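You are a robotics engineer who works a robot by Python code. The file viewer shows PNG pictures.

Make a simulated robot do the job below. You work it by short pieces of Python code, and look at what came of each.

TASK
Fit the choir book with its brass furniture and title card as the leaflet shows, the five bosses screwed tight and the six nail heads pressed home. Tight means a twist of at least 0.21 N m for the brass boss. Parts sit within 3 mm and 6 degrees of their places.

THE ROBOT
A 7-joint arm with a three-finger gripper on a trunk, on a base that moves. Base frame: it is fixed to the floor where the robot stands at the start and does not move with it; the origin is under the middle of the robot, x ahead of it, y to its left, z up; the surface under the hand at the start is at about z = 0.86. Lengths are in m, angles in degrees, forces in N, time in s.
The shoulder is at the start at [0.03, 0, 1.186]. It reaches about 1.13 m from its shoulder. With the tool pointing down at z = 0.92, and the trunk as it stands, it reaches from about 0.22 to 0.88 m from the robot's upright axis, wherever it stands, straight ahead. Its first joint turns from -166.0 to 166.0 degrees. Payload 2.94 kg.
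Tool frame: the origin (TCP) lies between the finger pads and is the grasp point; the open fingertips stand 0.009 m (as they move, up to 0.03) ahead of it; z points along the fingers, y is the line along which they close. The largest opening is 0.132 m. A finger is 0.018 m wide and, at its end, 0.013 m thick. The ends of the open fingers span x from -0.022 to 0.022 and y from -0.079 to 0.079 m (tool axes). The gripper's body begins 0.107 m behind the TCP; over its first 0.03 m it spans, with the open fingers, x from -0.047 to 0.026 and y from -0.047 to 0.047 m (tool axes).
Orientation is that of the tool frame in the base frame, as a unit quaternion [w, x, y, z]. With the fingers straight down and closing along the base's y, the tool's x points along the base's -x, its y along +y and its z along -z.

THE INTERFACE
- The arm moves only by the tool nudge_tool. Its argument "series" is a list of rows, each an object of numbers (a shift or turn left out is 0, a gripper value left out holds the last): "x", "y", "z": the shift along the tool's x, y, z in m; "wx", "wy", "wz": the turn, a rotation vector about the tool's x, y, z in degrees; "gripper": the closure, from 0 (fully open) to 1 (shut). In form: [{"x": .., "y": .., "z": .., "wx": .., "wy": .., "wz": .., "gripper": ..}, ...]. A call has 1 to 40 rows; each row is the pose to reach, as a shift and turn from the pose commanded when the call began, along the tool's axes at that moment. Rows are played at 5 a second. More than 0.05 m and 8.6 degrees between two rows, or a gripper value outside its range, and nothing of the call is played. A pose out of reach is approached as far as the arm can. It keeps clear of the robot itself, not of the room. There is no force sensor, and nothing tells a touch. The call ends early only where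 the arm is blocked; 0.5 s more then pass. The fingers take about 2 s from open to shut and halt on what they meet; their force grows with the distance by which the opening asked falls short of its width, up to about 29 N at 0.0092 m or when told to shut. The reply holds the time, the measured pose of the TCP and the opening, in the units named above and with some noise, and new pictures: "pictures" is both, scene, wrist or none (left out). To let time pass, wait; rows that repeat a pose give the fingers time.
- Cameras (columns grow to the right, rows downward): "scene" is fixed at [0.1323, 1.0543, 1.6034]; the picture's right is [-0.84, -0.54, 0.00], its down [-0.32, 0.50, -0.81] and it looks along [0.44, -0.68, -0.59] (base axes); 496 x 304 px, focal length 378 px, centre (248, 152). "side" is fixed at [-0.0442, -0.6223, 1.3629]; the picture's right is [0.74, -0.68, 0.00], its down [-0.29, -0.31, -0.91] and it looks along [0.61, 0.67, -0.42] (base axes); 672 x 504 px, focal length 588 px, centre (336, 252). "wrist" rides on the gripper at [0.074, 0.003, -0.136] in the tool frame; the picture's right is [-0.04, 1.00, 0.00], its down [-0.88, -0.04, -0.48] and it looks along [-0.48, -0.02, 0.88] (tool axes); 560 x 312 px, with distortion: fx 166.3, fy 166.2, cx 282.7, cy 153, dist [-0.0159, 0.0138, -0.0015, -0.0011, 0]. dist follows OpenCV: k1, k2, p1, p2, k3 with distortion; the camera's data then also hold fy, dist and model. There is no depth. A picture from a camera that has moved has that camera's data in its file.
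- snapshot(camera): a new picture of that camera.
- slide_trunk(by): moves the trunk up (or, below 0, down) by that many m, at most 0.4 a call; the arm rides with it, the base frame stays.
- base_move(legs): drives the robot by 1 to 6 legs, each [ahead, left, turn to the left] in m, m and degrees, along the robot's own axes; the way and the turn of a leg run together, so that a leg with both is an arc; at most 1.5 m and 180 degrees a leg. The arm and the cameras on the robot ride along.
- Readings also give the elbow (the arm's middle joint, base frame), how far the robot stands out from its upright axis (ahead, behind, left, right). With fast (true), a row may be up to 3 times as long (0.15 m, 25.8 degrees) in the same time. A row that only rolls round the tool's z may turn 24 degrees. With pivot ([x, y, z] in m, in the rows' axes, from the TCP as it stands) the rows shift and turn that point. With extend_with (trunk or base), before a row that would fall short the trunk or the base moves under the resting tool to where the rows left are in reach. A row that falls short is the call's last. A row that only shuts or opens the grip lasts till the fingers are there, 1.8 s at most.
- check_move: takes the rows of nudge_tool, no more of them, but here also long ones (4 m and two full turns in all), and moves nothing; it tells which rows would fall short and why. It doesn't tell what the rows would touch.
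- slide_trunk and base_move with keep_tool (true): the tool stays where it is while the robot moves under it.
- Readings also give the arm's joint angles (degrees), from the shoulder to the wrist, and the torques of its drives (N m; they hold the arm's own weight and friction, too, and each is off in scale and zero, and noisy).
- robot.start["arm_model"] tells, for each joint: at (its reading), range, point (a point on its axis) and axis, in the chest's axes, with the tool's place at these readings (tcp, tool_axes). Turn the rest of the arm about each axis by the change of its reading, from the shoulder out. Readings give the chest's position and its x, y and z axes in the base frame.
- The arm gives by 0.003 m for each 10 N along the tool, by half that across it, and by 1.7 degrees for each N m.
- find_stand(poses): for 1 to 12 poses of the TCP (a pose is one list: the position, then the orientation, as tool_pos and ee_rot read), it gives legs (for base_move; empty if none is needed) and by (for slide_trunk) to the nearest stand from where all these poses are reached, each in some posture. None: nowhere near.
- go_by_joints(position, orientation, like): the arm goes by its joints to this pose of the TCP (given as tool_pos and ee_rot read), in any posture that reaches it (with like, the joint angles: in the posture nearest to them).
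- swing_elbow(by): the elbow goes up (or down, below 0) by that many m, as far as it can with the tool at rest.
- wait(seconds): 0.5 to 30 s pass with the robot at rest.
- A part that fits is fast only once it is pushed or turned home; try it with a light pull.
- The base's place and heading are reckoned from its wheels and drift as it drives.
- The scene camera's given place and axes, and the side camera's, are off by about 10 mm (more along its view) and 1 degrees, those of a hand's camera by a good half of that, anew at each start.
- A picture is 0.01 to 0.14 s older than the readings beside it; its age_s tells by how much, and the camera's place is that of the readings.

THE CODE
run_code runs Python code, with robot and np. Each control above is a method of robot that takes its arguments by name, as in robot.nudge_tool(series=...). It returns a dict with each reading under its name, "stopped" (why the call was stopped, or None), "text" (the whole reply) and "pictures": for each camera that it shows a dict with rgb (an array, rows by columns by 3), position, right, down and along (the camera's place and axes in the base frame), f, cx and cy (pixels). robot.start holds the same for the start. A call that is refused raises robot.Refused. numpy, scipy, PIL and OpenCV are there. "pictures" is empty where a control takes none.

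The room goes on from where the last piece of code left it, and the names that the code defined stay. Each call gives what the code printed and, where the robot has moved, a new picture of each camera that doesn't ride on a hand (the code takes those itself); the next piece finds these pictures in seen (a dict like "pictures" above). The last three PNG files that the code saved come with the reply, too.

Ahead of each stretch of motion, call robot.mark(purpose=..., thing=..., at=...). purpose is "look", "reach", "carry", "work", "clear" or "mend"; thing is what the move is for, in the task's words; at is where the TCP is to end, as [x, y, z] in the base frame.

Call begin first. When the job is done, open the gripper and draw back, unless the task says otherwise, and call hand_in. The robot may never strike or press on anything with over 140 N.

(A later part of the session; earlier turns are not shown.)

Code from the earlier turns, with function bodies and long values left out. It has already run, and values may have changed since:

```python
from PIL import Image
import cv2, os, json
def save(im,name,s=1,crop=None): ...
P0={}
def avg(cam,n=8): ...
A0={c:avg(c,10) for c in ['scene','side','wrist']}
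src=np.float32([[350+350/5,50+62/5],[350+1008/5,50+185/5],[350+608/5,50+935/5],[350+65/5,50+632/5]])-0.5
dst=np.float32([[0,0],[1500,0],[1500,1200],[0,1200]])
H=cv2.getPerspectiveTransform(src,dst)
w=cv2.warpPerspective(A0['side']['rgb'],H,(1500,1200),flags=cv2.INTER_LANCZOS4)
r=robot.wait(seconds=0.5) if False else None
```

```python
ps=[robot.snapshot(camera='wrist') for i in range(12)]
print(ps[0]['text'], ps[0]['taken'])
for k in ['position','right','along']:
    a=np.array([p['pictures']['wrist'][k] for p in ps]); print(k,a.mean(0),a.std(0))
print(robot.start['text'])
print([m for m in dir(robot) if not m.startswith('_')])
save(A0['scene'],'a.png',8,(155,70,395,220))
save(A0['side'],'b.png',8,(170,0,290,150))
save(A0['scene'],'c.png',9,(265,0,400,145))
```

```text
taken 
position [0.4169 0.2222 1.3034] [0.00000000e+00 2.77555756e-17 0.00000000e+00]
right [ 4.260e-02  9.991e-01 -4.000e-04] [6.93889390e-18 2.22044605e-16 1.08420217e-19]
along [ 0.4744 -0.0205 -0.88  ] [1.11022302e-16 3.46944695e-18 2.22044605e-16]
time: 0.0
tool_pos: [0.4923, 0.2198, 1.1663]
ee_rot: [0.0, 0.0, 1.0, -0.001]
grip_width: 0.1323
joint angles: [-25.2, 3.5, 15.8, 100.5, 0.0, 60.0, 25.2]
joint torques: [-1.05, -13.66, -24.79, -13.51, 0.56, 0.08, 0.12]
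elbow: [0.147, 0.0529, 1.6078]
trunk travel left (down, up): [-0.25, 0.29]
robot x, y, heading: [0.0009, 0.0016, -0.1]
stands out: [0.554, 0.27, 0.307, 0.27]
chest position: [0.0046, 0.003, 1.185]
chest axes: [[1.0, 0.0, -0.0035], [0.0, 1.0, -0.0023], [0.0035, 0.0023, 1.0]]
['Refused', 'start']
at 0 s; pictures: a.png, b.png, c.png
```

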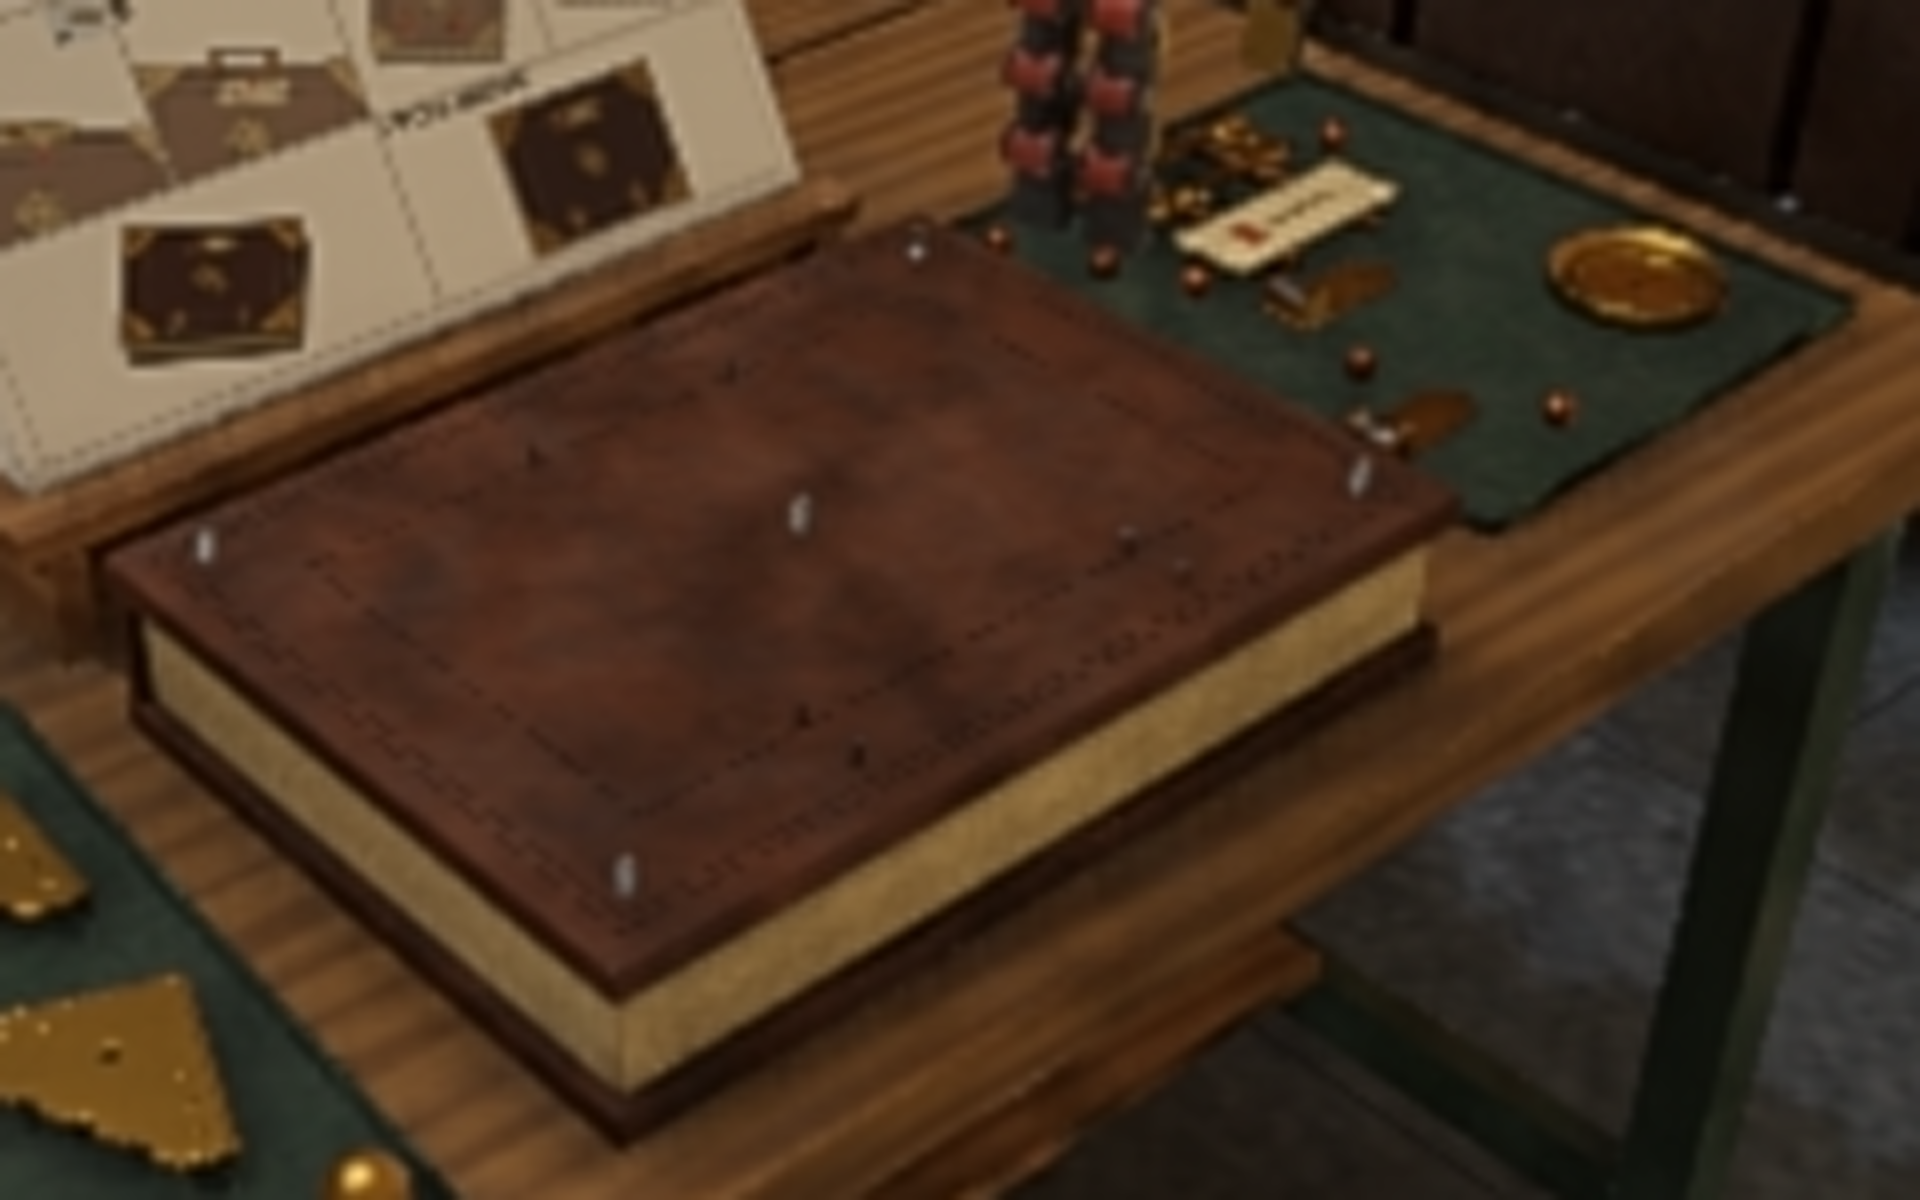

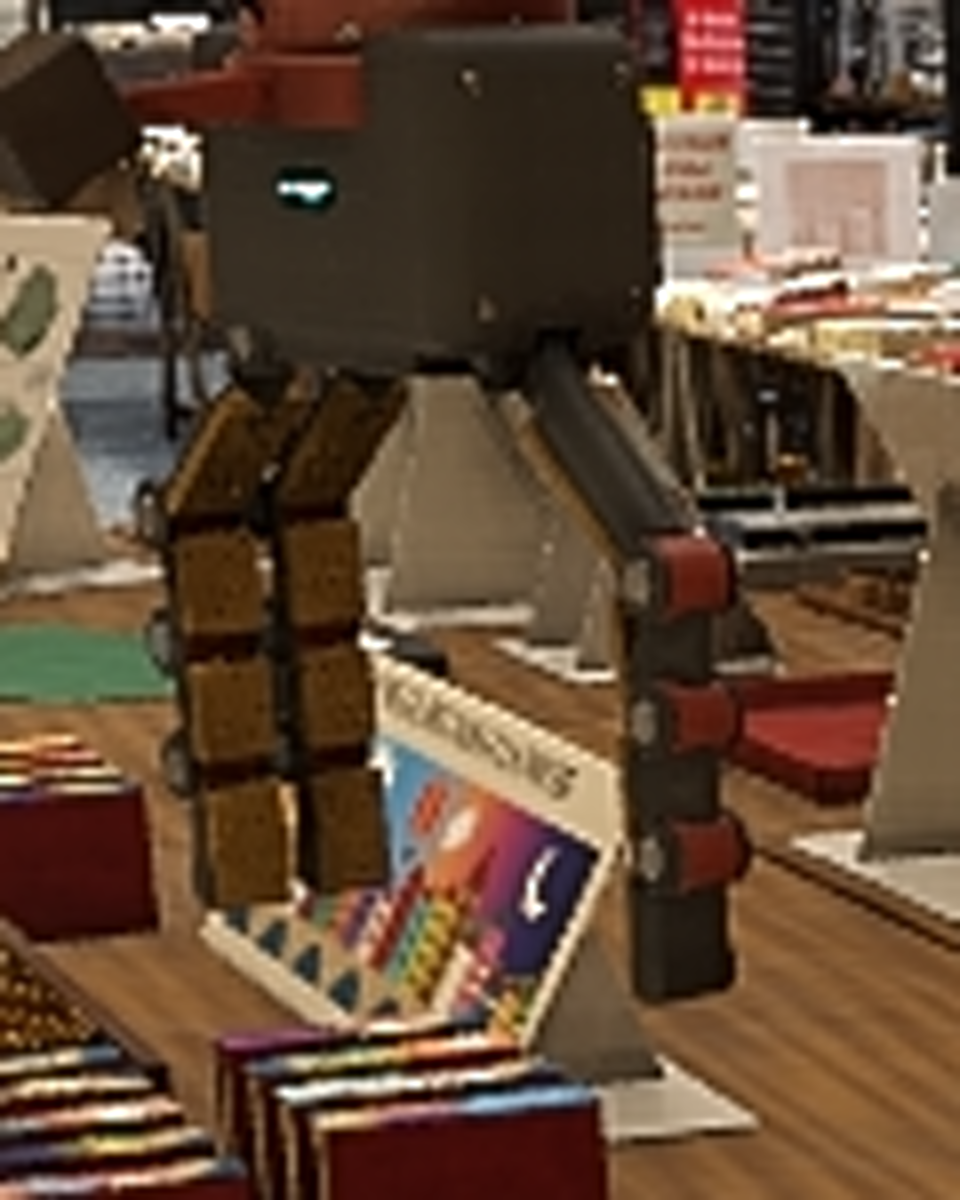

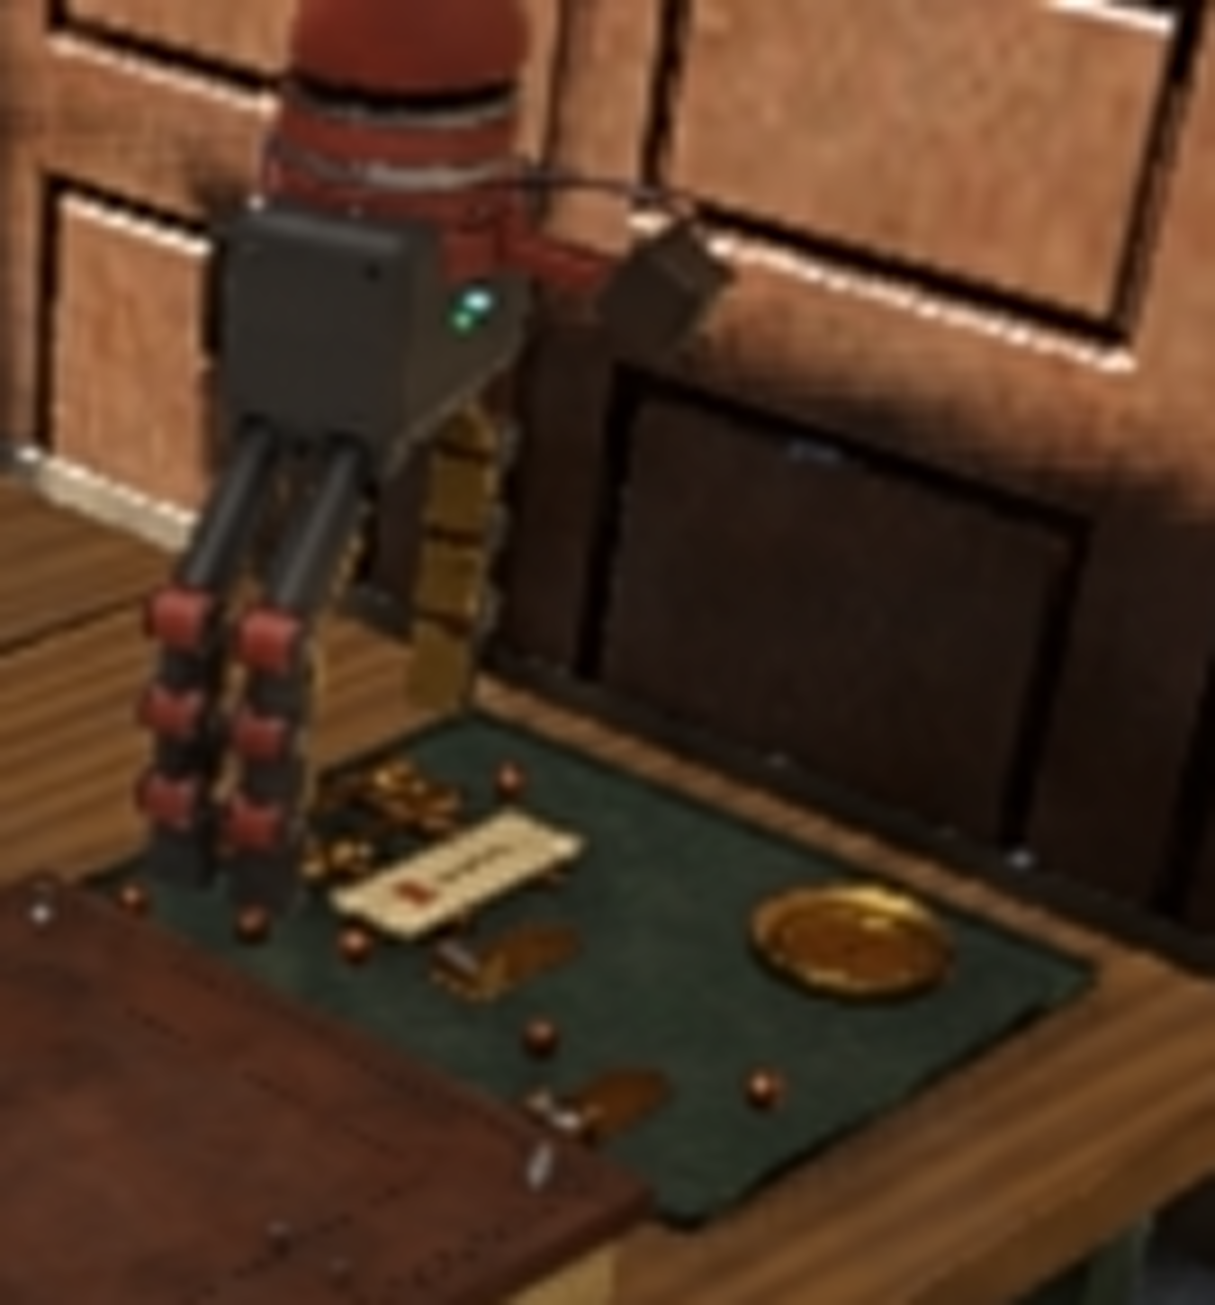

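```python
from scipy.spatial.transform import Rotation as Rot, Slerp
from scipy.optimize import least_squares
import pickle
np.set_printoptions(precision=4,suppress=True,linewidth=160)
def q2R(q): return Rot.from_quat([q[1],q[2],q[3],q[0]]).as_matrix()
def R2q(R):
    q=Rot.from_matrix(R).as_quat(); return [q[3],q[0],q[1],q[2]]
def orth(M):
    u,s,vt=np.linalg.svd(M); return u@vt
def camR(p): return orth(np.array([p['right'],p['down'],p['along']]).T)
CAL={'side':np.zeros(6),'scene':np.zeros(6),'wrist':np.zeros(6)}
def kind(p): return 'wrist' if 'dist' in p else ('side' if p['cx']>300 else 'scene')
def campose(p,cal=None):
    c=(cal or CAL)[kind(p)]
    if 'R0' not in p: p['R0']=camR(p)
    R=p['R0']; t=np.array(p['position'])+R@c[:3]
    R=R@Rot.from_rotvec(c[3:6]).as_matrix()
    if 'adj' in p:
        t=t+p['adj'][:3]; R=Rot.from_rotvec(p['adj'][3:]).as_matrix()@R
    return R,t
def projc(p,Xc):
    x=Xc[...,0]/Xc[...,2]; y=Xc[...,1]/Xc[...,2]
    if 'dist' in p:
        k1,k2,p1,p2,k3=p['dist']; r2=x*x+y*y; d=1+k1*r2+k2*r2*r2
        x,y=x*d+2*p1*x*y+p2*(r2+2*x*x), y*d+p1*(r2+2*y*y)+2*p2*x*y
    return np.stack([p['cx']+p['f']*x,p['cy']+p.get('fy',p['f'])*y],-1)
def proj(p,X,cal=None):
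    R,t=campose(p,cal); return projc(p,(np.asarray(X,float)-t)@R)
def rayc(p,uv):
    uv=np.asarray(uv,float)
    xd=(uv[...,0]-p['cx'])/p['f']; yd=(uv[...,1]-p['cy'])/p.get('fy',p['f']); x,y=xd.copy(),yd.copy()
    if 'dist' in p:
        k1,k2,p1,p2,k3=p['dist']
        for i in range(25):
            r2=x*x+y*y; d=1+k1*r2+k2*r2*r2
            x,y=(xd-2*p1*x*y-p2*(r2+2*x*x))/d,(yd-p1*(r2+2*y*y)-2*p2*x*y)/d
    return np.stack([x,y,np.ones_like(x)],-1)
def ray(p,uv):
    R,t=campose(p); return t,rayc(p,uv)@R.T
def bp(p,uv,z):
    t,d=ray(p,uv); s=(z-t[2])/d[...,2]; return t+d*s[...,None]
V={'side0':A0['side'],'scene0':A0['scene'],'w0':A0['wrist']}
OBS=[]
def ob(view,crop,pts,sig=0.4):
    x0,y0,s=crop
    for n,uv in pts.items(): OBS.append((view,n,np.array([x0+uv[0]/s,y0+uv[1]/s]),sig))
ob('side0',(170,150,5),dict(bNR=(514,635),bNL=(160,232),bFL=(808,132),bFR=(1354,458),sNR=(563,563),sC=(686,318),sFL=(791,143),sNL=(244,224),sFR=(1241,424),
  pRN=(454,452),pRF=(534,437),pLN=(314,301),pLF=(386,287),pCL=(864,241),pCR=(984,317),iNR=(611,530),iNL=(328,246),iFL=(765,180),iFR=(1132,427),B4=(106,148),B3=(149,207),tNR=(523,860),tFR=(1337,662)))
ob('scene0',(155,70,8),dict(bNR=(1460,497),bNL=(620,968),bFL=(103,560),sNR=(1360,476),sC=(799,514),sFL=(204,545),sNL=(625,876),sFR=(917,242),pRF=(1128,540),pLN=(856,755),pLF=(802,717),pCL=(533,458),pCR=(731,372),iNL=(632,815),iFL=(308,562),
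  ros=(1640,283),n1=(1558,408),n2=(1359,360),n3=(1195,279),n4=(1103,260),n5=(998,238),n6=(1333,131),cNL=(1240,275),cFL=(1172,242),cFR=(1336,162),cNR=(1400,190),tNR=(1436,655)))
ob('w0',(180,60,6),dict(bNR=(80,100),bFL=(935,958),sNR=(154,215),sC=(608,635),sFL=(906,928),pRN=(461,292),pRF=(449,369),pLN=(908,404),pLF=(882,475),pCL=(658,829),pCR=(444,793),iNR=(243,312),iNL=(1055,513),iFL=(873,868),iFR=(206,742),B3=(1551,565),B4=(1732,618),B5=(1184,927),k1=(1089,859),tNR=(160,85)))
ob('side0',(310,280,5),dict(ros=(748,660),n1=(323,431),n2=(507,291),n3=(789,208),n4=(855,149),n5=(936,87),n6=(1364,455),chL=(882,236),chR=(1127,409),cNL=(808,238),cFL=(914,204),cFR=(1208,407),cNR=(1100,451),c1a=(331,294),c1b=(387,343),c2a=(753,320),c2b=(815,373),fhL=(1049,183),fhR=(1302,345)))
ob('w0',(0,30,7),dict(ros=(493,443),n1=(884,404),n2=(1036,664),n3=(1066,892),n4=(1129,984),n6=(637,924),chL=(987,905),chR=(711,857),cNL=(1008,868),cFL=(1024,951),cFR=(697,899),cNR=(666,804),c1a=(1104,558),c1b=(1017,546),c2a=(942,772),c2b=(868,750),fhL=(1012,1030),fhR=(758,992)))
ob('scene0',(40,145,9),dict(B3=(944,909),B4=(550,1122),B5=(654,336),k1=(962,271)))
def tri(obs):
    A=np.zeros((3,3));b=np.zeros(3)
    for p,uv in obs:
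        t,d=ray(p,uv); d=d/np.linalg.norm(d); M=np.eye(3)-np.outer(d,d); A+=M;b+=M@t
    return np.linalg.solve(A,b)
def BA(verbose=True,wsig=(0.0004,0.0015),extra=None):
    global CAL,PT
    names=sorted({n for v,n,uv,s in OBS if sum(1 for o in OBS if o[1]==n)>=2})
    obs=[o for o in OBS if o[1] in names]
    X0=np.array([tri([(V[v],uv) for v,m,uv,s in obs if m==n]) for n in names])
    wv=[v for v in V if kind(V[v])=='wrist' and any(o[0]==v for o in obs)]
    byv={v:([names.index(o[1]) for o in obs if o[0]==v],np.array([o[2] for o in obs if o[0]==v]),np.array([o[3] for o in obs if o[0]==v])) for v in {o[0] for o in obs}}
    def unpack(x):
        cal={'side':x[0:6],'scene':x[6:12],'wrist':x[12:18]}
        for i,v in enumerate(wv): V[v]['adj']=x[18+6*i:24+6*i]
        return cal,x[18+6*len(wv):].reshape(-1,3)
    def res(x):
        cal,X=unpack(x); r=[]
        for v,(idx,uv,s) in byv.items(): r.append(((proj(V[v],X[idx],cal)-uv)/s[:,None]).ravel())
        for c in ['side','scene']: r.append(cal[c]/np.array([.007,.007,.012,.012,.012,.012]))
        r.append(cal['wrist']/np.array([.004,.004,.006,.007,.007,.007]))
        for v in wv: r.append(V[v]['adj']/np.array([wsig[0]]*3+[wsig[1]]*3))
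        if extra: r.append(np.array(extra(dict(zip(names,X)),cal)))
        return np.concatenate(r)
    x0=np.concatenate([CAL['side'],CAL['scene'],CAL['wrist'],np.zeros(6*len(wv)),X0.ravel()])
    s=least_squares(res,x0,loss='soft_l1',f_scale=1.5,x_scale=0.001)
    CAL,X=unpack(s.x); PT=dict(zip(names,X))
    cov=np.linalg.inv(s.jac.T@s.jac); sd=np.sqrt(np.diag(cov))
    if verbose:
        for i,c in enumerate(['side','scene','wrist']): print(c,CAL[c],sd[6*i:6*i+6])
        for v in wv: print(v,V[v]['adj'])
        for i,n in enumerate(names):
            e=[(v,np.round(proj(V[v],PT[n])-uv,1).tolist()) for v,m,uv,_ in obs if m==n and np.abs(proj(V[v],PT[n])-uv).max()>0.6]
            print(n,PT[n],np.round(sd[18+6*len(wv)+3*i:][:3]*1000,1),e)
    return s
def level(P,cal):
    r=[]
    for g,sg in [(['bNR','bNL','bFL','bFR','iNR','iNL','iFL','iFR'],0.0005),(['sNR','sNL','sFL','sFR','sC'],0.0007),(['pRN','pRF','pLN','pLF','pCL','pCR'],0.0007),(['n1','n2','n3','n4','n5','n6'],0.0007),(['B3','B4','B5'],0.001),(['cNL','cFL','cFR','cNR','chL','chR'],0.0005),(['c1a','c1b','c2a','c2b'],0.0005),(['tNR'],1)]:
        z=np.array([P[n][2] for n in g if n in P]); r+=list((z-z.mean())/sg)
    return r
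s=BA(extra=level)
```

```text
side [-0.0018  0.0042  0.0037  0.0106  0.0002  0.0042] [0.0052 0.005  0.0087 0.002  0.0041 0.0025]
scene [ 0.0011 -0.0043 -0.0042 -0.0036  0.0033  0.0017] [0.0052 0.0048 0.0089 0.0027 0.004  0.0033]
wrist [0.0003 0.0006 0.0006 0.001  0.0081 0.0001] [0.0035 0.0033 0.0046 0.0039 0.0032 0.0039]
w0 [0.     0.     0.     0.0003 0.     0.0001]
B3 [0.6711 0.6784 0.8758] [5.2 5.7 5.5] []
B4 [0.7063 0.7822 0.8757] [5.6 6.4 5.5] []
B5 [0.9222 0.5576 0.8752] [6.8 5.6 5.6] []
bFL [0.8567 0.3768 0.9448] [5.9 4.8 5.1] []
bNL [0.5565 0.4615 0.9448] [4.4 4.5 5.1] []
bNR [0.4341 0.0488 0.9446] [4.  3.9 5. ] []
c1a [ 0.5112 -0.1026  0.8691] [4.4 4.7 5.5] []
c1b [ 0.5049 -0.1319  0.869 ] [4.4 4.8 5.5] []
c2a [ 0.5925 -0.1991  0.8695] [4.8 5.3 5.5] []
c2b [ 0.5839 -0.2269  0.869 ] [4.8 5.4 5.5] []
cFL [ 0.6752 -0.1986  0.8759] [5.1 5.4 5.5] []
cFR [ 0.641  -0.318   0.8765] [5.2 6.1 5.5] [('w0', [0.2, -0.8])]
cNL [ 0.6341 -0.1878  0.8759] [4.9 5.3 5.5] [('scene0', [-0.2, -0.8])]
cNR [ 0.6004 -0.3081  0.8762] [5.  6.  5.5] []
chL [ 0.6512 -0.2033  0.8762] [5.  5.4 5.5] []
chR [ 0.6238 -0.3029  0.8763] [5.1 6.  5.5] []
fhL [ 0.7163 -0.2213  0.8766] [5.4 5.6 5.5] []
fhR [ 0.69   -0.3204  0.8762] [5.4 6.2 5.5] []
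iFL [0.7909 0.3355 0.9449] [5.4 4.5 5.1] [('w0', [-0.7, 0.3])]
iFR [0.6978 0.0285 0.9449] [4.9 4.4 5.1] []
iNL [0.5977 0.3945 0.9449] [4.4 4.2 5. ] []
iNR [0.5046 0.0876 0.9449] [4.1 3.9 5. ] []
k1 [0.8556 0.4836 0.8805] [6.1 5.1 5.6] []
n1 [ 0.4555 -0.1531  0.8725] [4.3 4.9 5.4] []
n2 [ 0.5483 -0.141   0.8725] [4.5 4.9 5.5] []
n3 [ 0.6487 -0.1709  0.8728] [5.  5.2 5.5] []
n4 [ 0.6959 -0.1629  0.8726] [5.2 5.3 5.5] []
n5 [ 0.7517 -0.1569  0.8724] [5.6 5.4 5.5] []
n6 [ 0.6569 -0.3561  0.8727] [5.3 6.4 5.5] []
pCL [0.756  0.2322 0.9501] [5.2 4.3 5. ] []
pCR [0.7272 0.1334 0.9505] [5.  4.3 5. ] []
pLF [0.5757 0.3211 0.9507] [4.3 4.  5. ] []
pLN [0.5473 0.329  0.9504] [4.2 3.9 5. ] []
pRF [0.527  0.1592 0.9504] [4.1 3.8 5. ] []
pRN [0.4989 0.1676 0.9503] [4.  3.8 5. ] []
ros [ 0.4655 -0.291   0.8703] [4.6 5.7 5.5] []
sC [0.643  0.2127 0.9512] [4.5 4.  5. ] []
sFL [0.8252 0.3549 0.9512] [5.7 4.6 5.1] []
sFR [ 0.7166 -0.0062  0.9513] [5.1 4.6 5. ] []
sNL [0.5778 0.4282 0.9512] [4.4 4.4 5. ] []
sNR [0.4691 0.0674 0.9514] [4.  3.9 5. ] []
tNR [0.4323 0.0461 0.8654] [4.1 4.  5.5] [('w0', [0.7, -0.3])]
at 0 s; pictures: none, as the robot has not moved
```

```python
C0=PT['sC'].copy()
d=(PT['sNL']-PT['sNR'])+(PT['sFL']-PT['sFR']); TH=np.arctan2(d[1],d[0])-np.pi/2
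print(np.degrees(TH))
U=np.array([np.cos(TH),np.sin(TH),0]);W=np.array([-np.sin(TH),np.cos(TH),0])
def tob(X): X=np.asarray(X)-C0; return np.stack([X@U,X@W,X[...,2]+C0[2]],-1)
def frb(u,v,z): return np.array([C0[0],C0[1],0])+u*U+v*W+np.array([0,0,z])
for n in PT: print(n,tob(PT[n]))
for uv in [(200,262),(300,400),(370,490)]: print('edge side',tob(bp(V['side0'],uv,0.865)))
for uv in [(100,23),(200,53),(400,105),(520,142)]: print('edge w',tob(bp(V['w0'],uv,0.865)))
def ortho(p,c,half,z,res=0.0005,th=None):
    th=TH if th is None else th
    hu,hv=(half,half) if np.isscalar(half) else half
    e1=np.array([np.cos(th),np.sin(th),0]);e2=np.array([-np.sin(th),np.cos(th),0])
    a=hu-(np.arange(int(round(2*hu/res)))+.5)*res; b=hv-(np.arange(int(round(2*hv/res)))+.5)*res
    X=np.array([c[0],c[1],z])+a[:,None,None]*e1+b[None,:,None]*e2
    uv=(proj(p,X)-0.5).astype(np.float32)
    im=cv2.remap(p['rgb'],uv[...,0],uv[...,1],cv2.INTER_CUBIC)
    def back(px,py): return np.array([c[0],c[1],z])+(hu-py*res)*e1+(hv-px*res)*e2
    return im,back
im,bk=ortho(V['scene0'],frb(0.03,0.43,0),0.22,0.8805,0.0003); Image.fromarray(im).save('a.png')
im2,bk2=ortho(V['side0'],frb(0.07,-0.43,0),0.22,0.872,0.0003); Image.fromarray(im2).save('b.png')
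save(A0['side'],'c.png',2)
```

```text
-16.75436391111144
B3 [-0.1073  0.454   0.8758]
B4 [-0.1035  0.5635  0.8757]
B5 [0.168  0.4107 0.8752]
bFL [0.1574 0.2187 0.9448]
bNL [-0.1545  0.2133  0.9448]
bNR [-0.1528 -0.2172  0.9446]
c1a [-0.0353 -0.3399  0.8691]
c1b [-0.0329 -0.3698  0.869 ]
c2a [ 0.0704 -0.4088  0.8695]
c2b [ 0.0701 -0.438   0.869 ]
cFL [ 0.1495 -0.3845  0.8759]
cFR [ 0.1511 -0.5087  0.8765]
cNL [ 0.107  -0.3861  0.8759]
cNR [ 0.1094 -0.511   0.8762]
chL [ 0.1278 -0.396   0.8762]
chR [ 0.1303 -0.4992  0.8763]
fhL [ 0.1953 -0.3945  0.8766]
fhR [ 0.1987 -0.4969  0.8762]
iFL [0.1062 0.1602 0.9449]
iFR [ 0.1056 -0.1606  0.9449]
iNL [-0.0958  0.161   0.9449]
iNR [-0.0965 -0.1597  0.9449]
k1 [0.1255 0.3207 0.8805]
n1 [-0.074  -0.4043  0.8725]
n2 [ 0.0113 -0.3659  0.8725]
n3 [ 0.1161 -0.3656  0.8728]
n4 [ 0.1589 -0.3445  0.8726]
n5 [ 0.2107 -0.3226  0.8724]
n6 [ 0.1773 -0.5406  0.8727]
pCL [0.1026 0.0513 0.9501]
pCR [ 0.1035 -0.0517  0.9505]
pLF [-0.0957  0.0844  0.9507]
pLN [-0.1252  0.0837  0.9504]
pRF [-0.0956 -0.0846  0.9504]
pRN [-0.125  -0.0848  0.9503]
ros [-0.0247 -0.5335  0.8703]
sC [0.     0.     0.9512]
sFL [0.1336 0.1887 0.9512]
sFR [ 0.1336 -0.1884  0.9513]
sNL [-0.1245  0.1875  0.9512]
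sNR [-0.1246 -0.1892  0.9514]
tNR [-0.1537 -0.2203  0.8654]
edge side [-0.2062  0.0569  0.865 ]
edge side [-0.1926 -0.4177  0.865 ]
edge side [-0.1831 -0.5894  0.865 ]
edge w [-0.1924 -0.4351  0.865 ]
edge w [-0.1928 -0.2383  0.865 ]
edge w [-0.2046  0.2684  0.865 ]
edge w [-0.193   0.6593  0.865 ]
at 0 s; pictures: a.png, b.png, c.png
```

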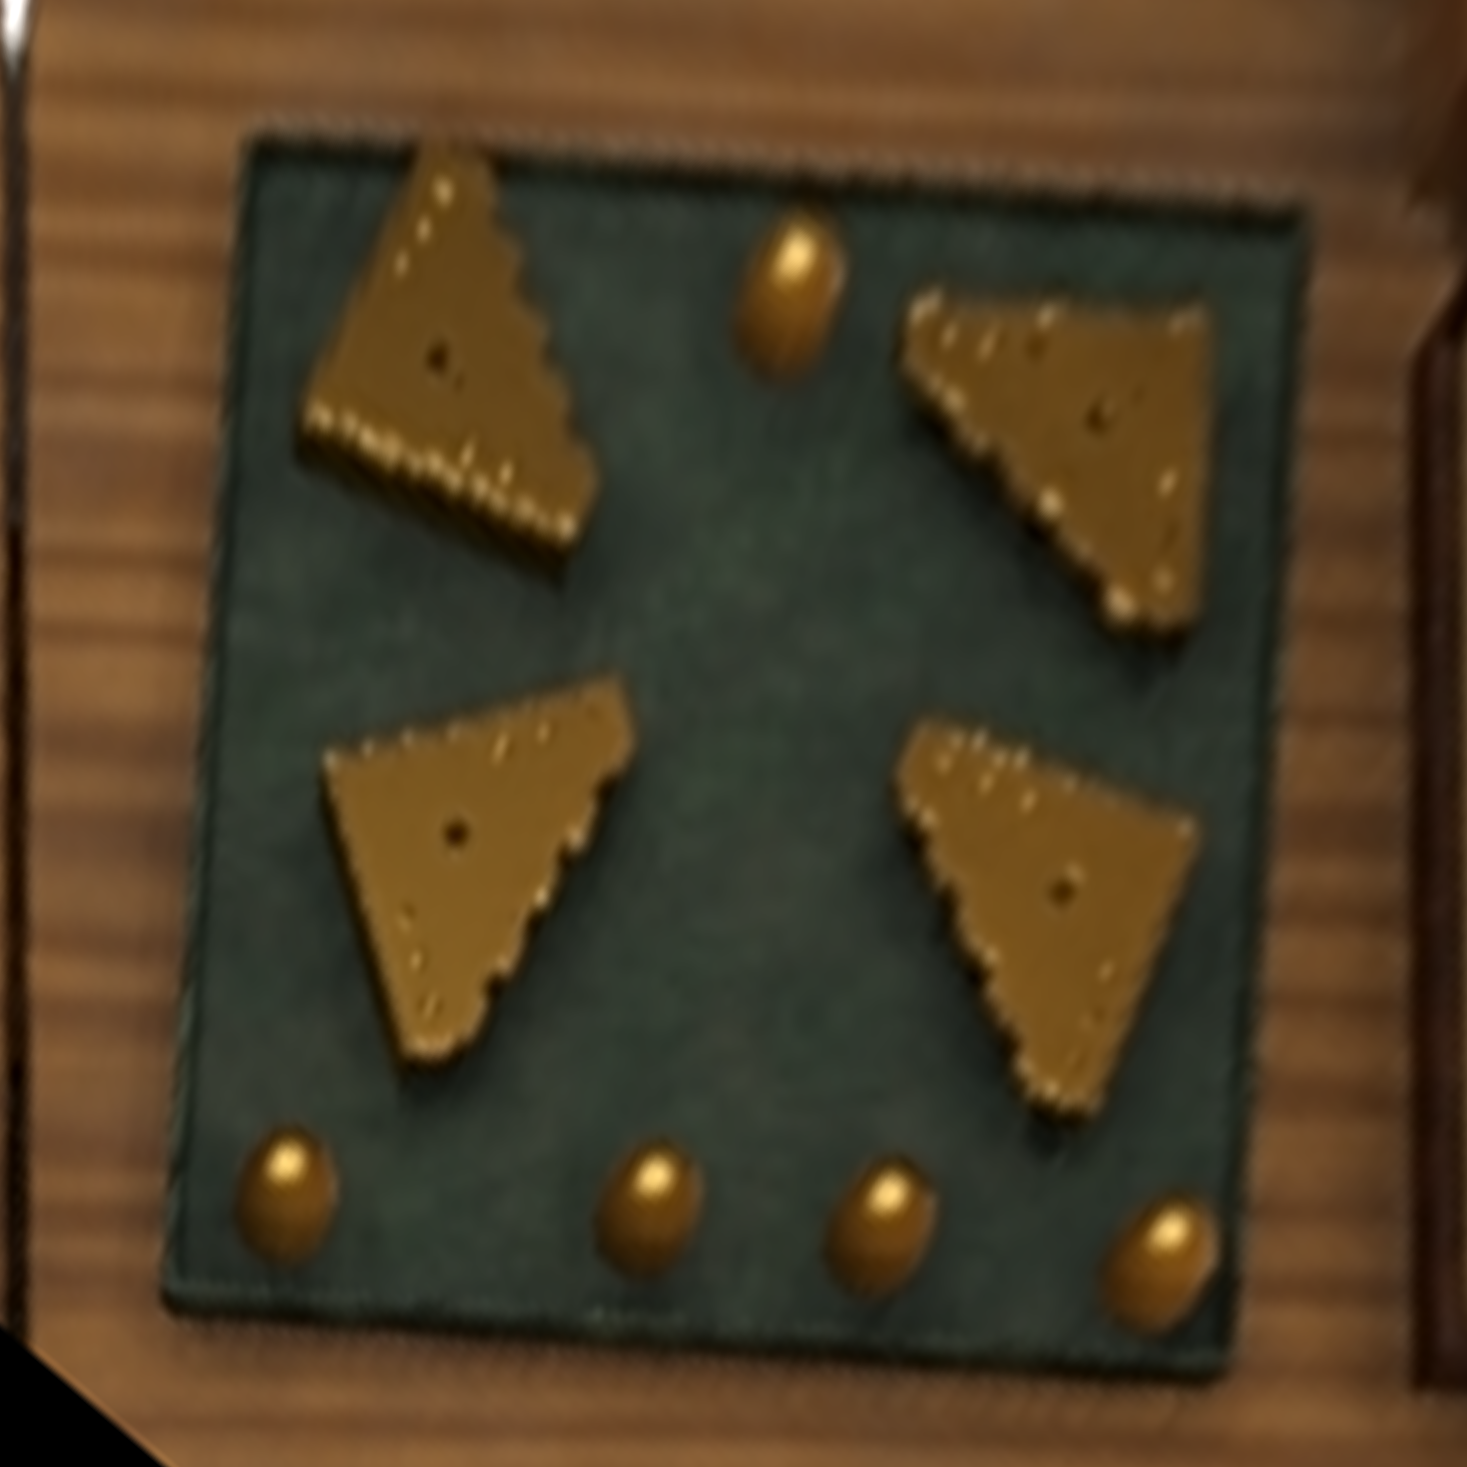

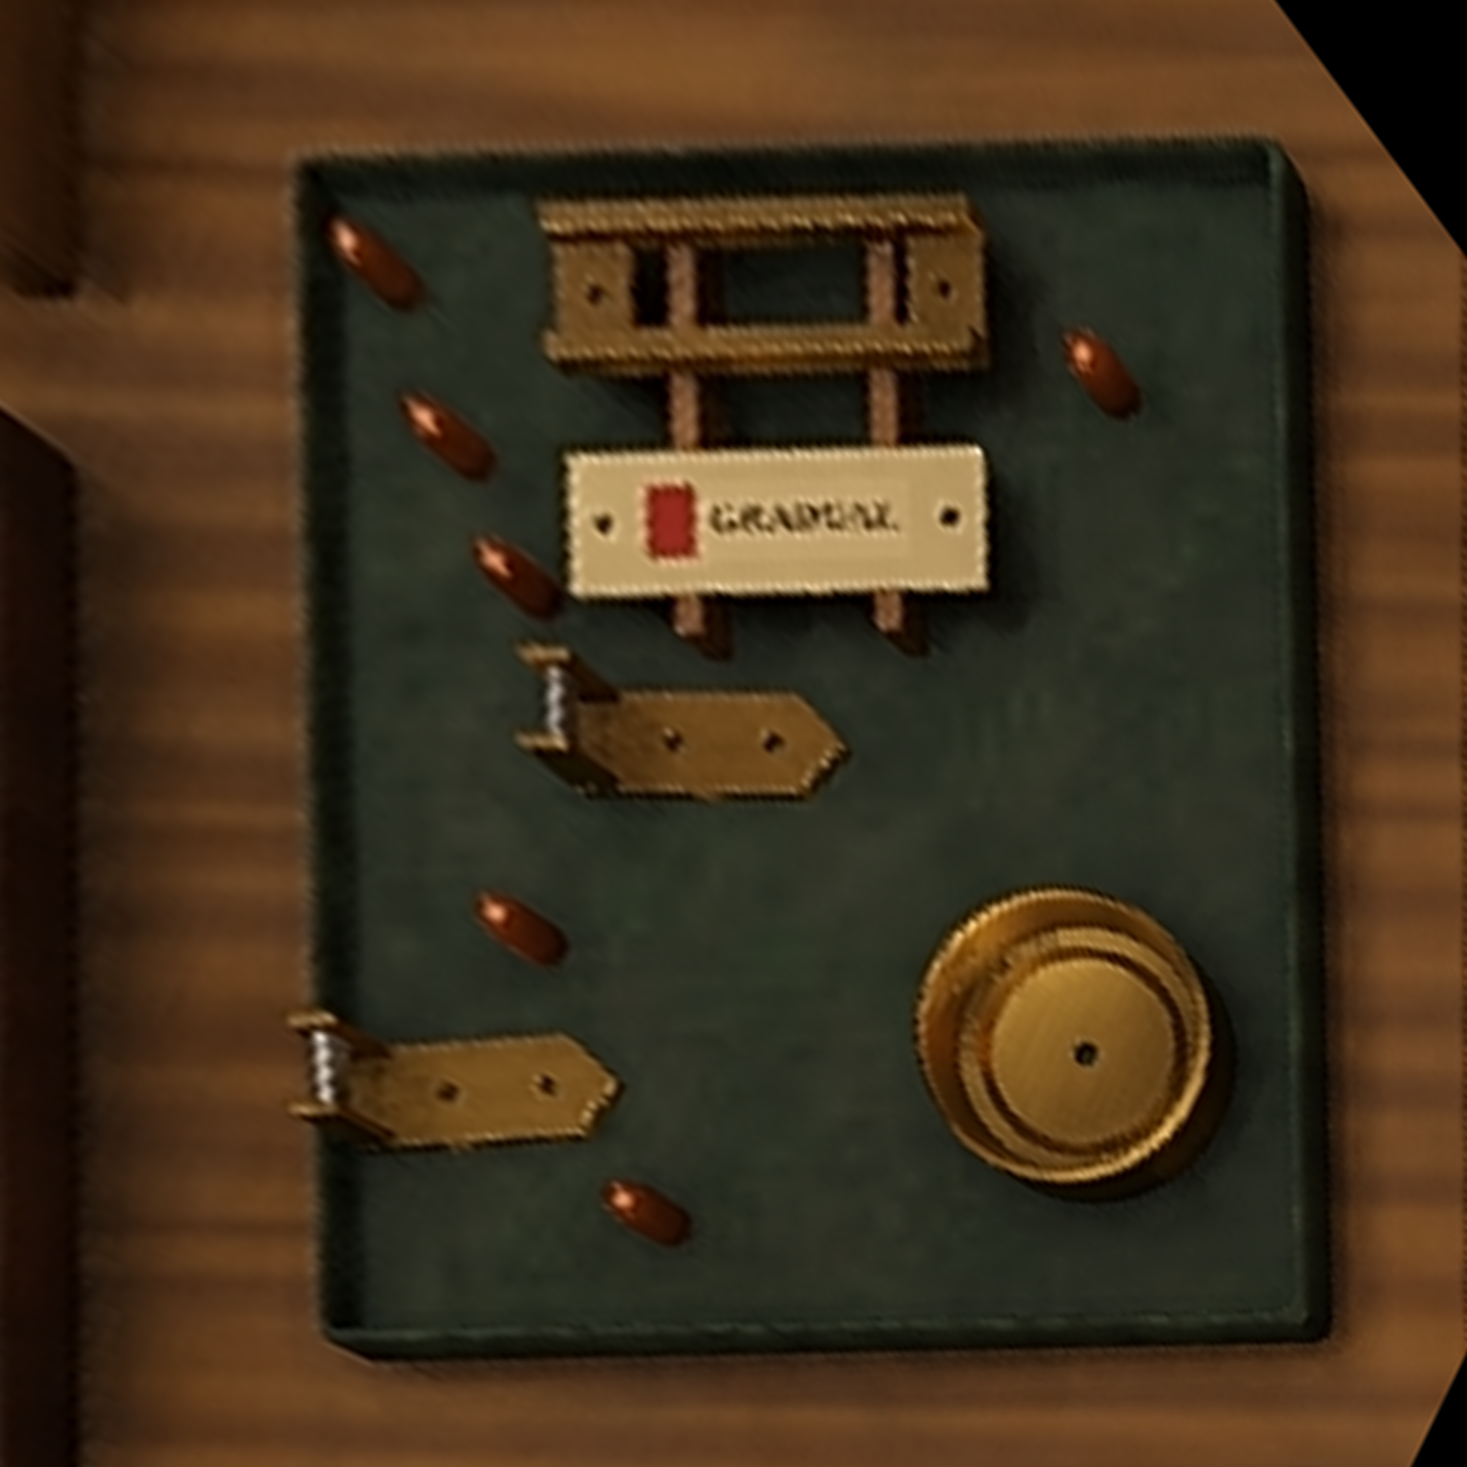

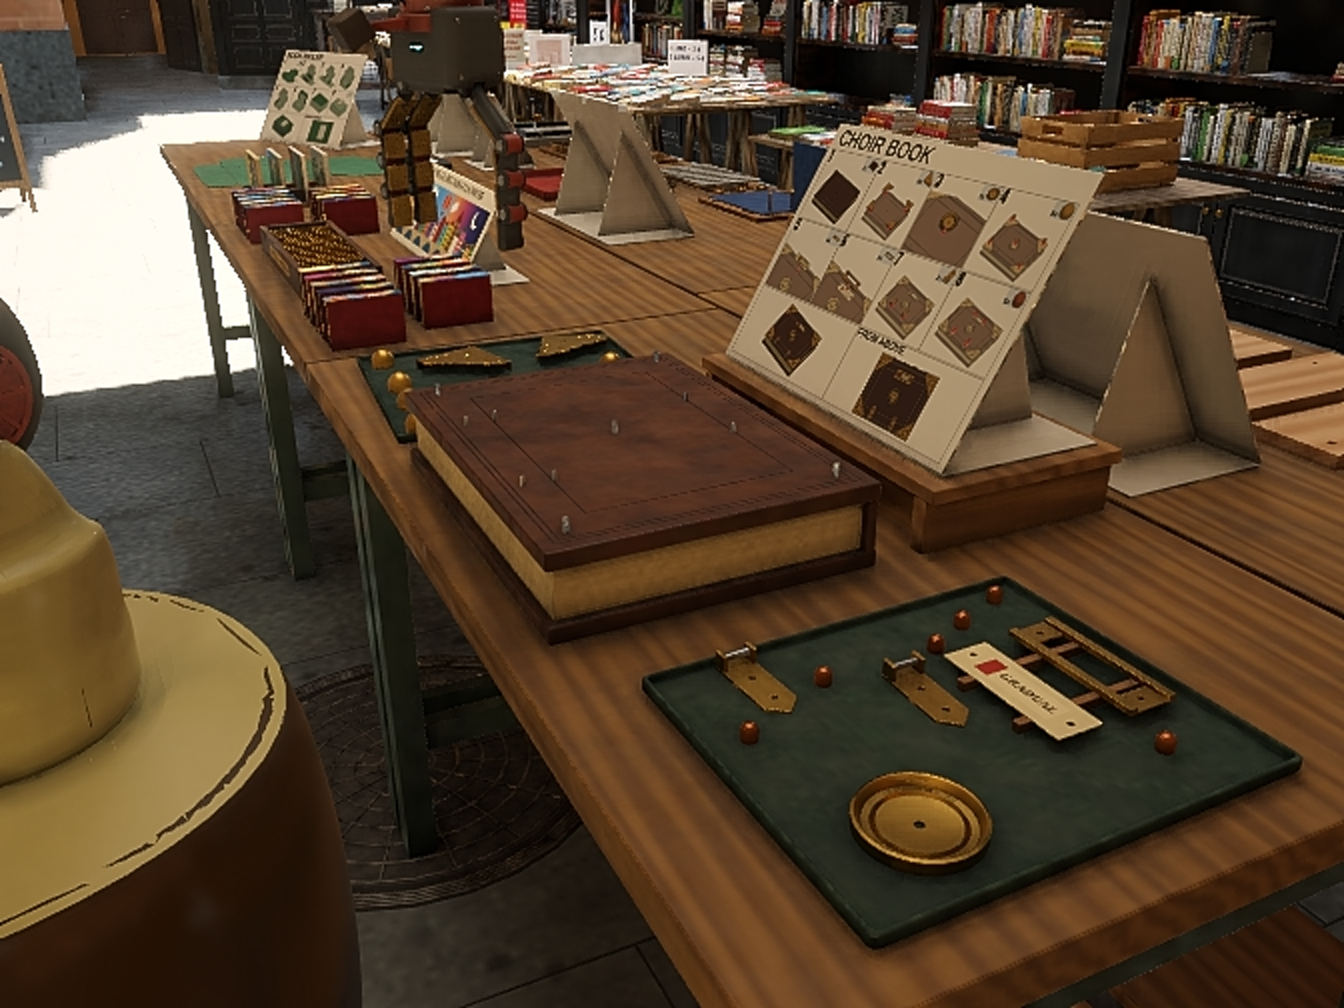

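```python
LOG=[]
ST={'last':robot.start,'g':0.0}
def Rz(a): return Rot.from_euler('z',a,degrees=True).as_matrix()
RD=np.diag([-1.,1.,-1.])
def Rpsi(psi): return Rz(np.degrees(TH)+psi)@RD
def psi_of(R):
    y=R[:,1]; return (np.degrees(np.arctan2(y[1],y[0])-TH)-90+180)%360-180
def rep(r,tag=''):
    ST['last']=r; LOG.append((tag,{k:v for k,v in r.items() if k!='pictures'}))
    P=np.array(r['tool_pos']);R=q2R(r['ee_rot'])
    s=f"{tag} t={r['time']} book={tob(P)} psi={psi_of(R):.2f} w={r['grip_width']} stop={r['stopped']}"
    if 'P' in ST: s+=f" err_mm={np.round((P-ST['P'])*1000,1)} rot={np.round(Rot.from_matrix(R@ST['R'].T).as_rotvec(degrees=True),2)}"
    print(s); print('   q',r['joint angles'],'tq',r['joint torques'])
    return r
t,d=ray(V['side0'],(180,470)); n=np.array([-d[1],d[0]])/np.hypot(*d[:2]); print('trunk radius',abs(n@t[:2]))
tgt=frb(-0.50,-0.03,0)[:2]; th=TH
Vm=np.array([[np.sin(th)/th,-(1-np.cos(th))/th],[(1-np.cos(th))/th,np.sin(th)/th]])
leg=np.linalg.solve(Vm,tgt); print(tgt,leg)
robot.mark(purpose='reach',thing='brass corner pieces',at=[float(x) for x in frb(-0.01,0.19,1.166)])
r=rep(robot.base_move(legs=[[float(leg[0]),float(leg[1]),float(np.degrees(th))]]),'base')
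print(r['text'])
V['w1']=avg('wrist',6)
save(V['w1'],'a.png',3)
```

```text
trunk radius 0.20237735779175478
[0.1555 0.3281] [0.1065 0.3485]
base t=2.8 book=[-0.0002  0.1821  1.1667] psi=-0.96 w=0.1323 stop=None
   q [-25.3, 3.7, 15.8, 100.4, -0.1, 60.1, 25.4] tq [-1.04, -14.01, -24.62, -13.45, 0.59, 0.0, 0.09]
time: 2.8
tool_pos: [0.6953, 0.3871, 1.1667]
ee_rot: [-0.002, 0.154, 0.988, -0.001]
grip_width: 0.1323
joint angles: [-25.3, 3.7, 15.8, 100.4, -0.1, 60.1, 25.4]
joint torques: [-1.04, -14.01, -24.62, -13.45, 0.59, 0.0, 0.09]
elbow: [0.3151, 0.3342, 1.6061]
trunk travel left (down, up): [-0.25, 0.29]
robot x, y, heading: [0.1606, 0.3277, -17.7]
stands out: [0.555, 0.288, 0.309, 0.27]
chest position: [0.1649, 0.3285, 1.1858]
chest axes: [[0.9528, -0.3036, -0.0039], [0.3036, 0.9528, -0.0029], [0.0046, 0.0016, 1.0]]
at 3 s; pictures: scene, side, a.png
```

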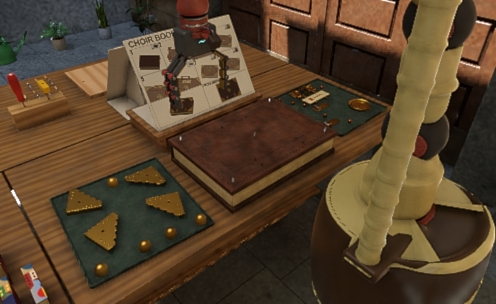

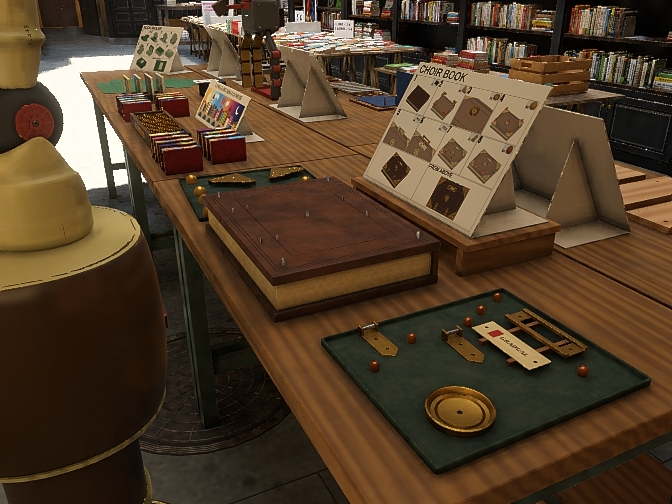

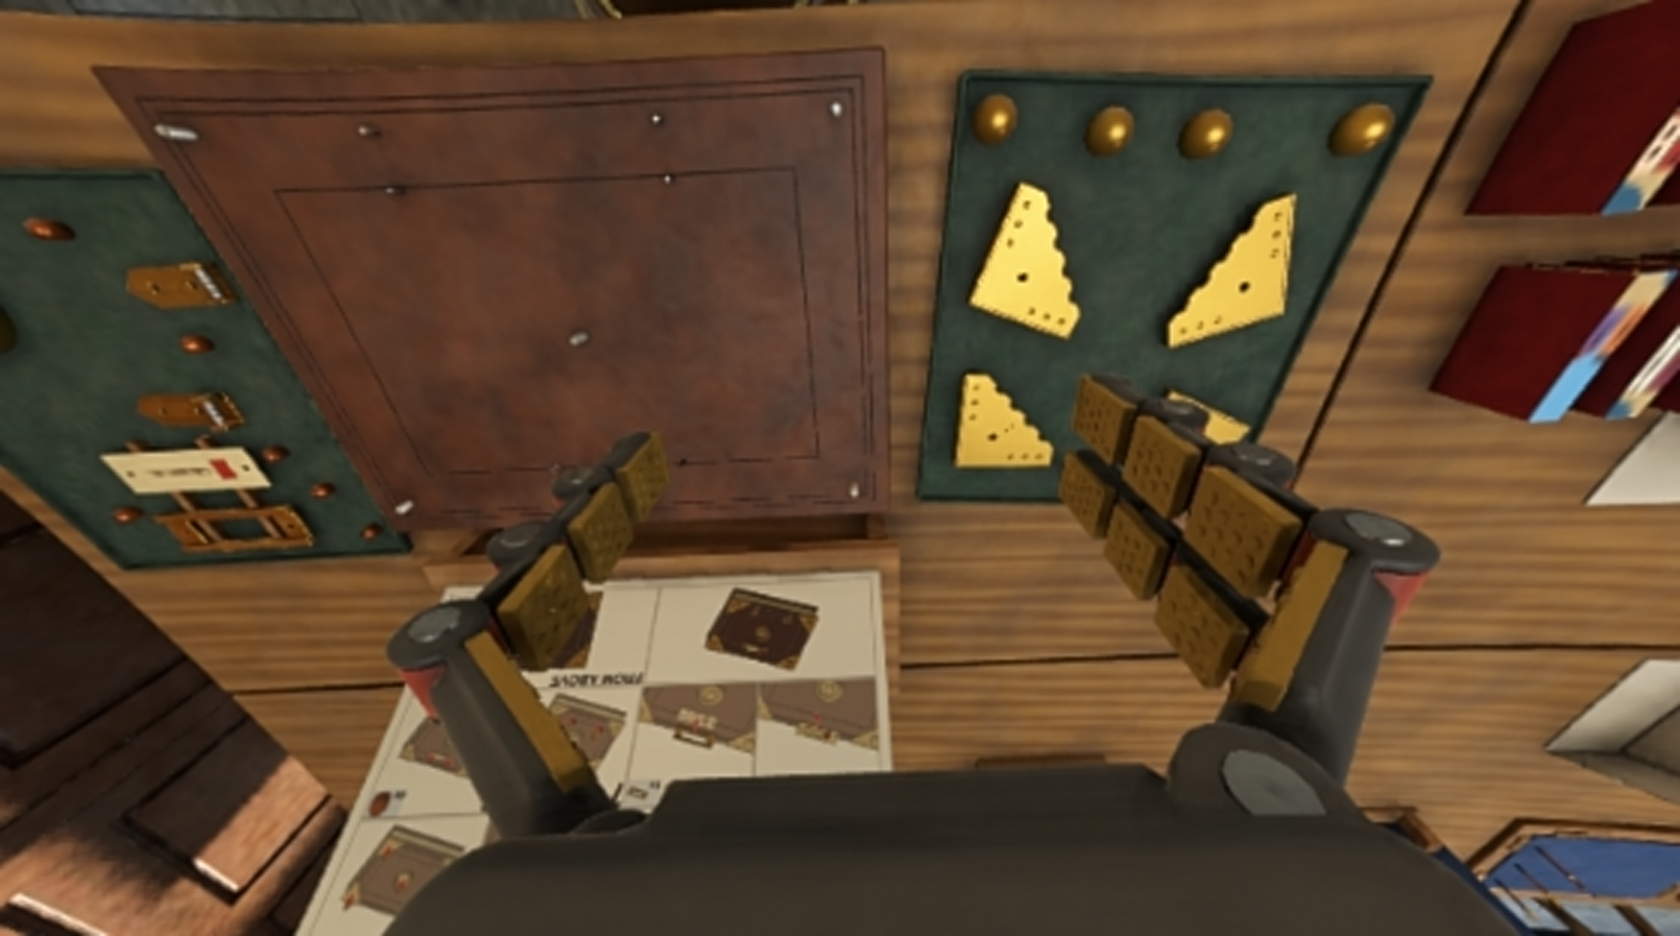

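```python
save(V['w1'],'a.png',10,(300,15,480,175))
save(V['w1'],'b.png',6,(20,5,310,190))
save(V['w1'],'c.png',9,(0,55,150,200))
```

```text
at 3 s; pictures: a.png, b.png, c.png
```

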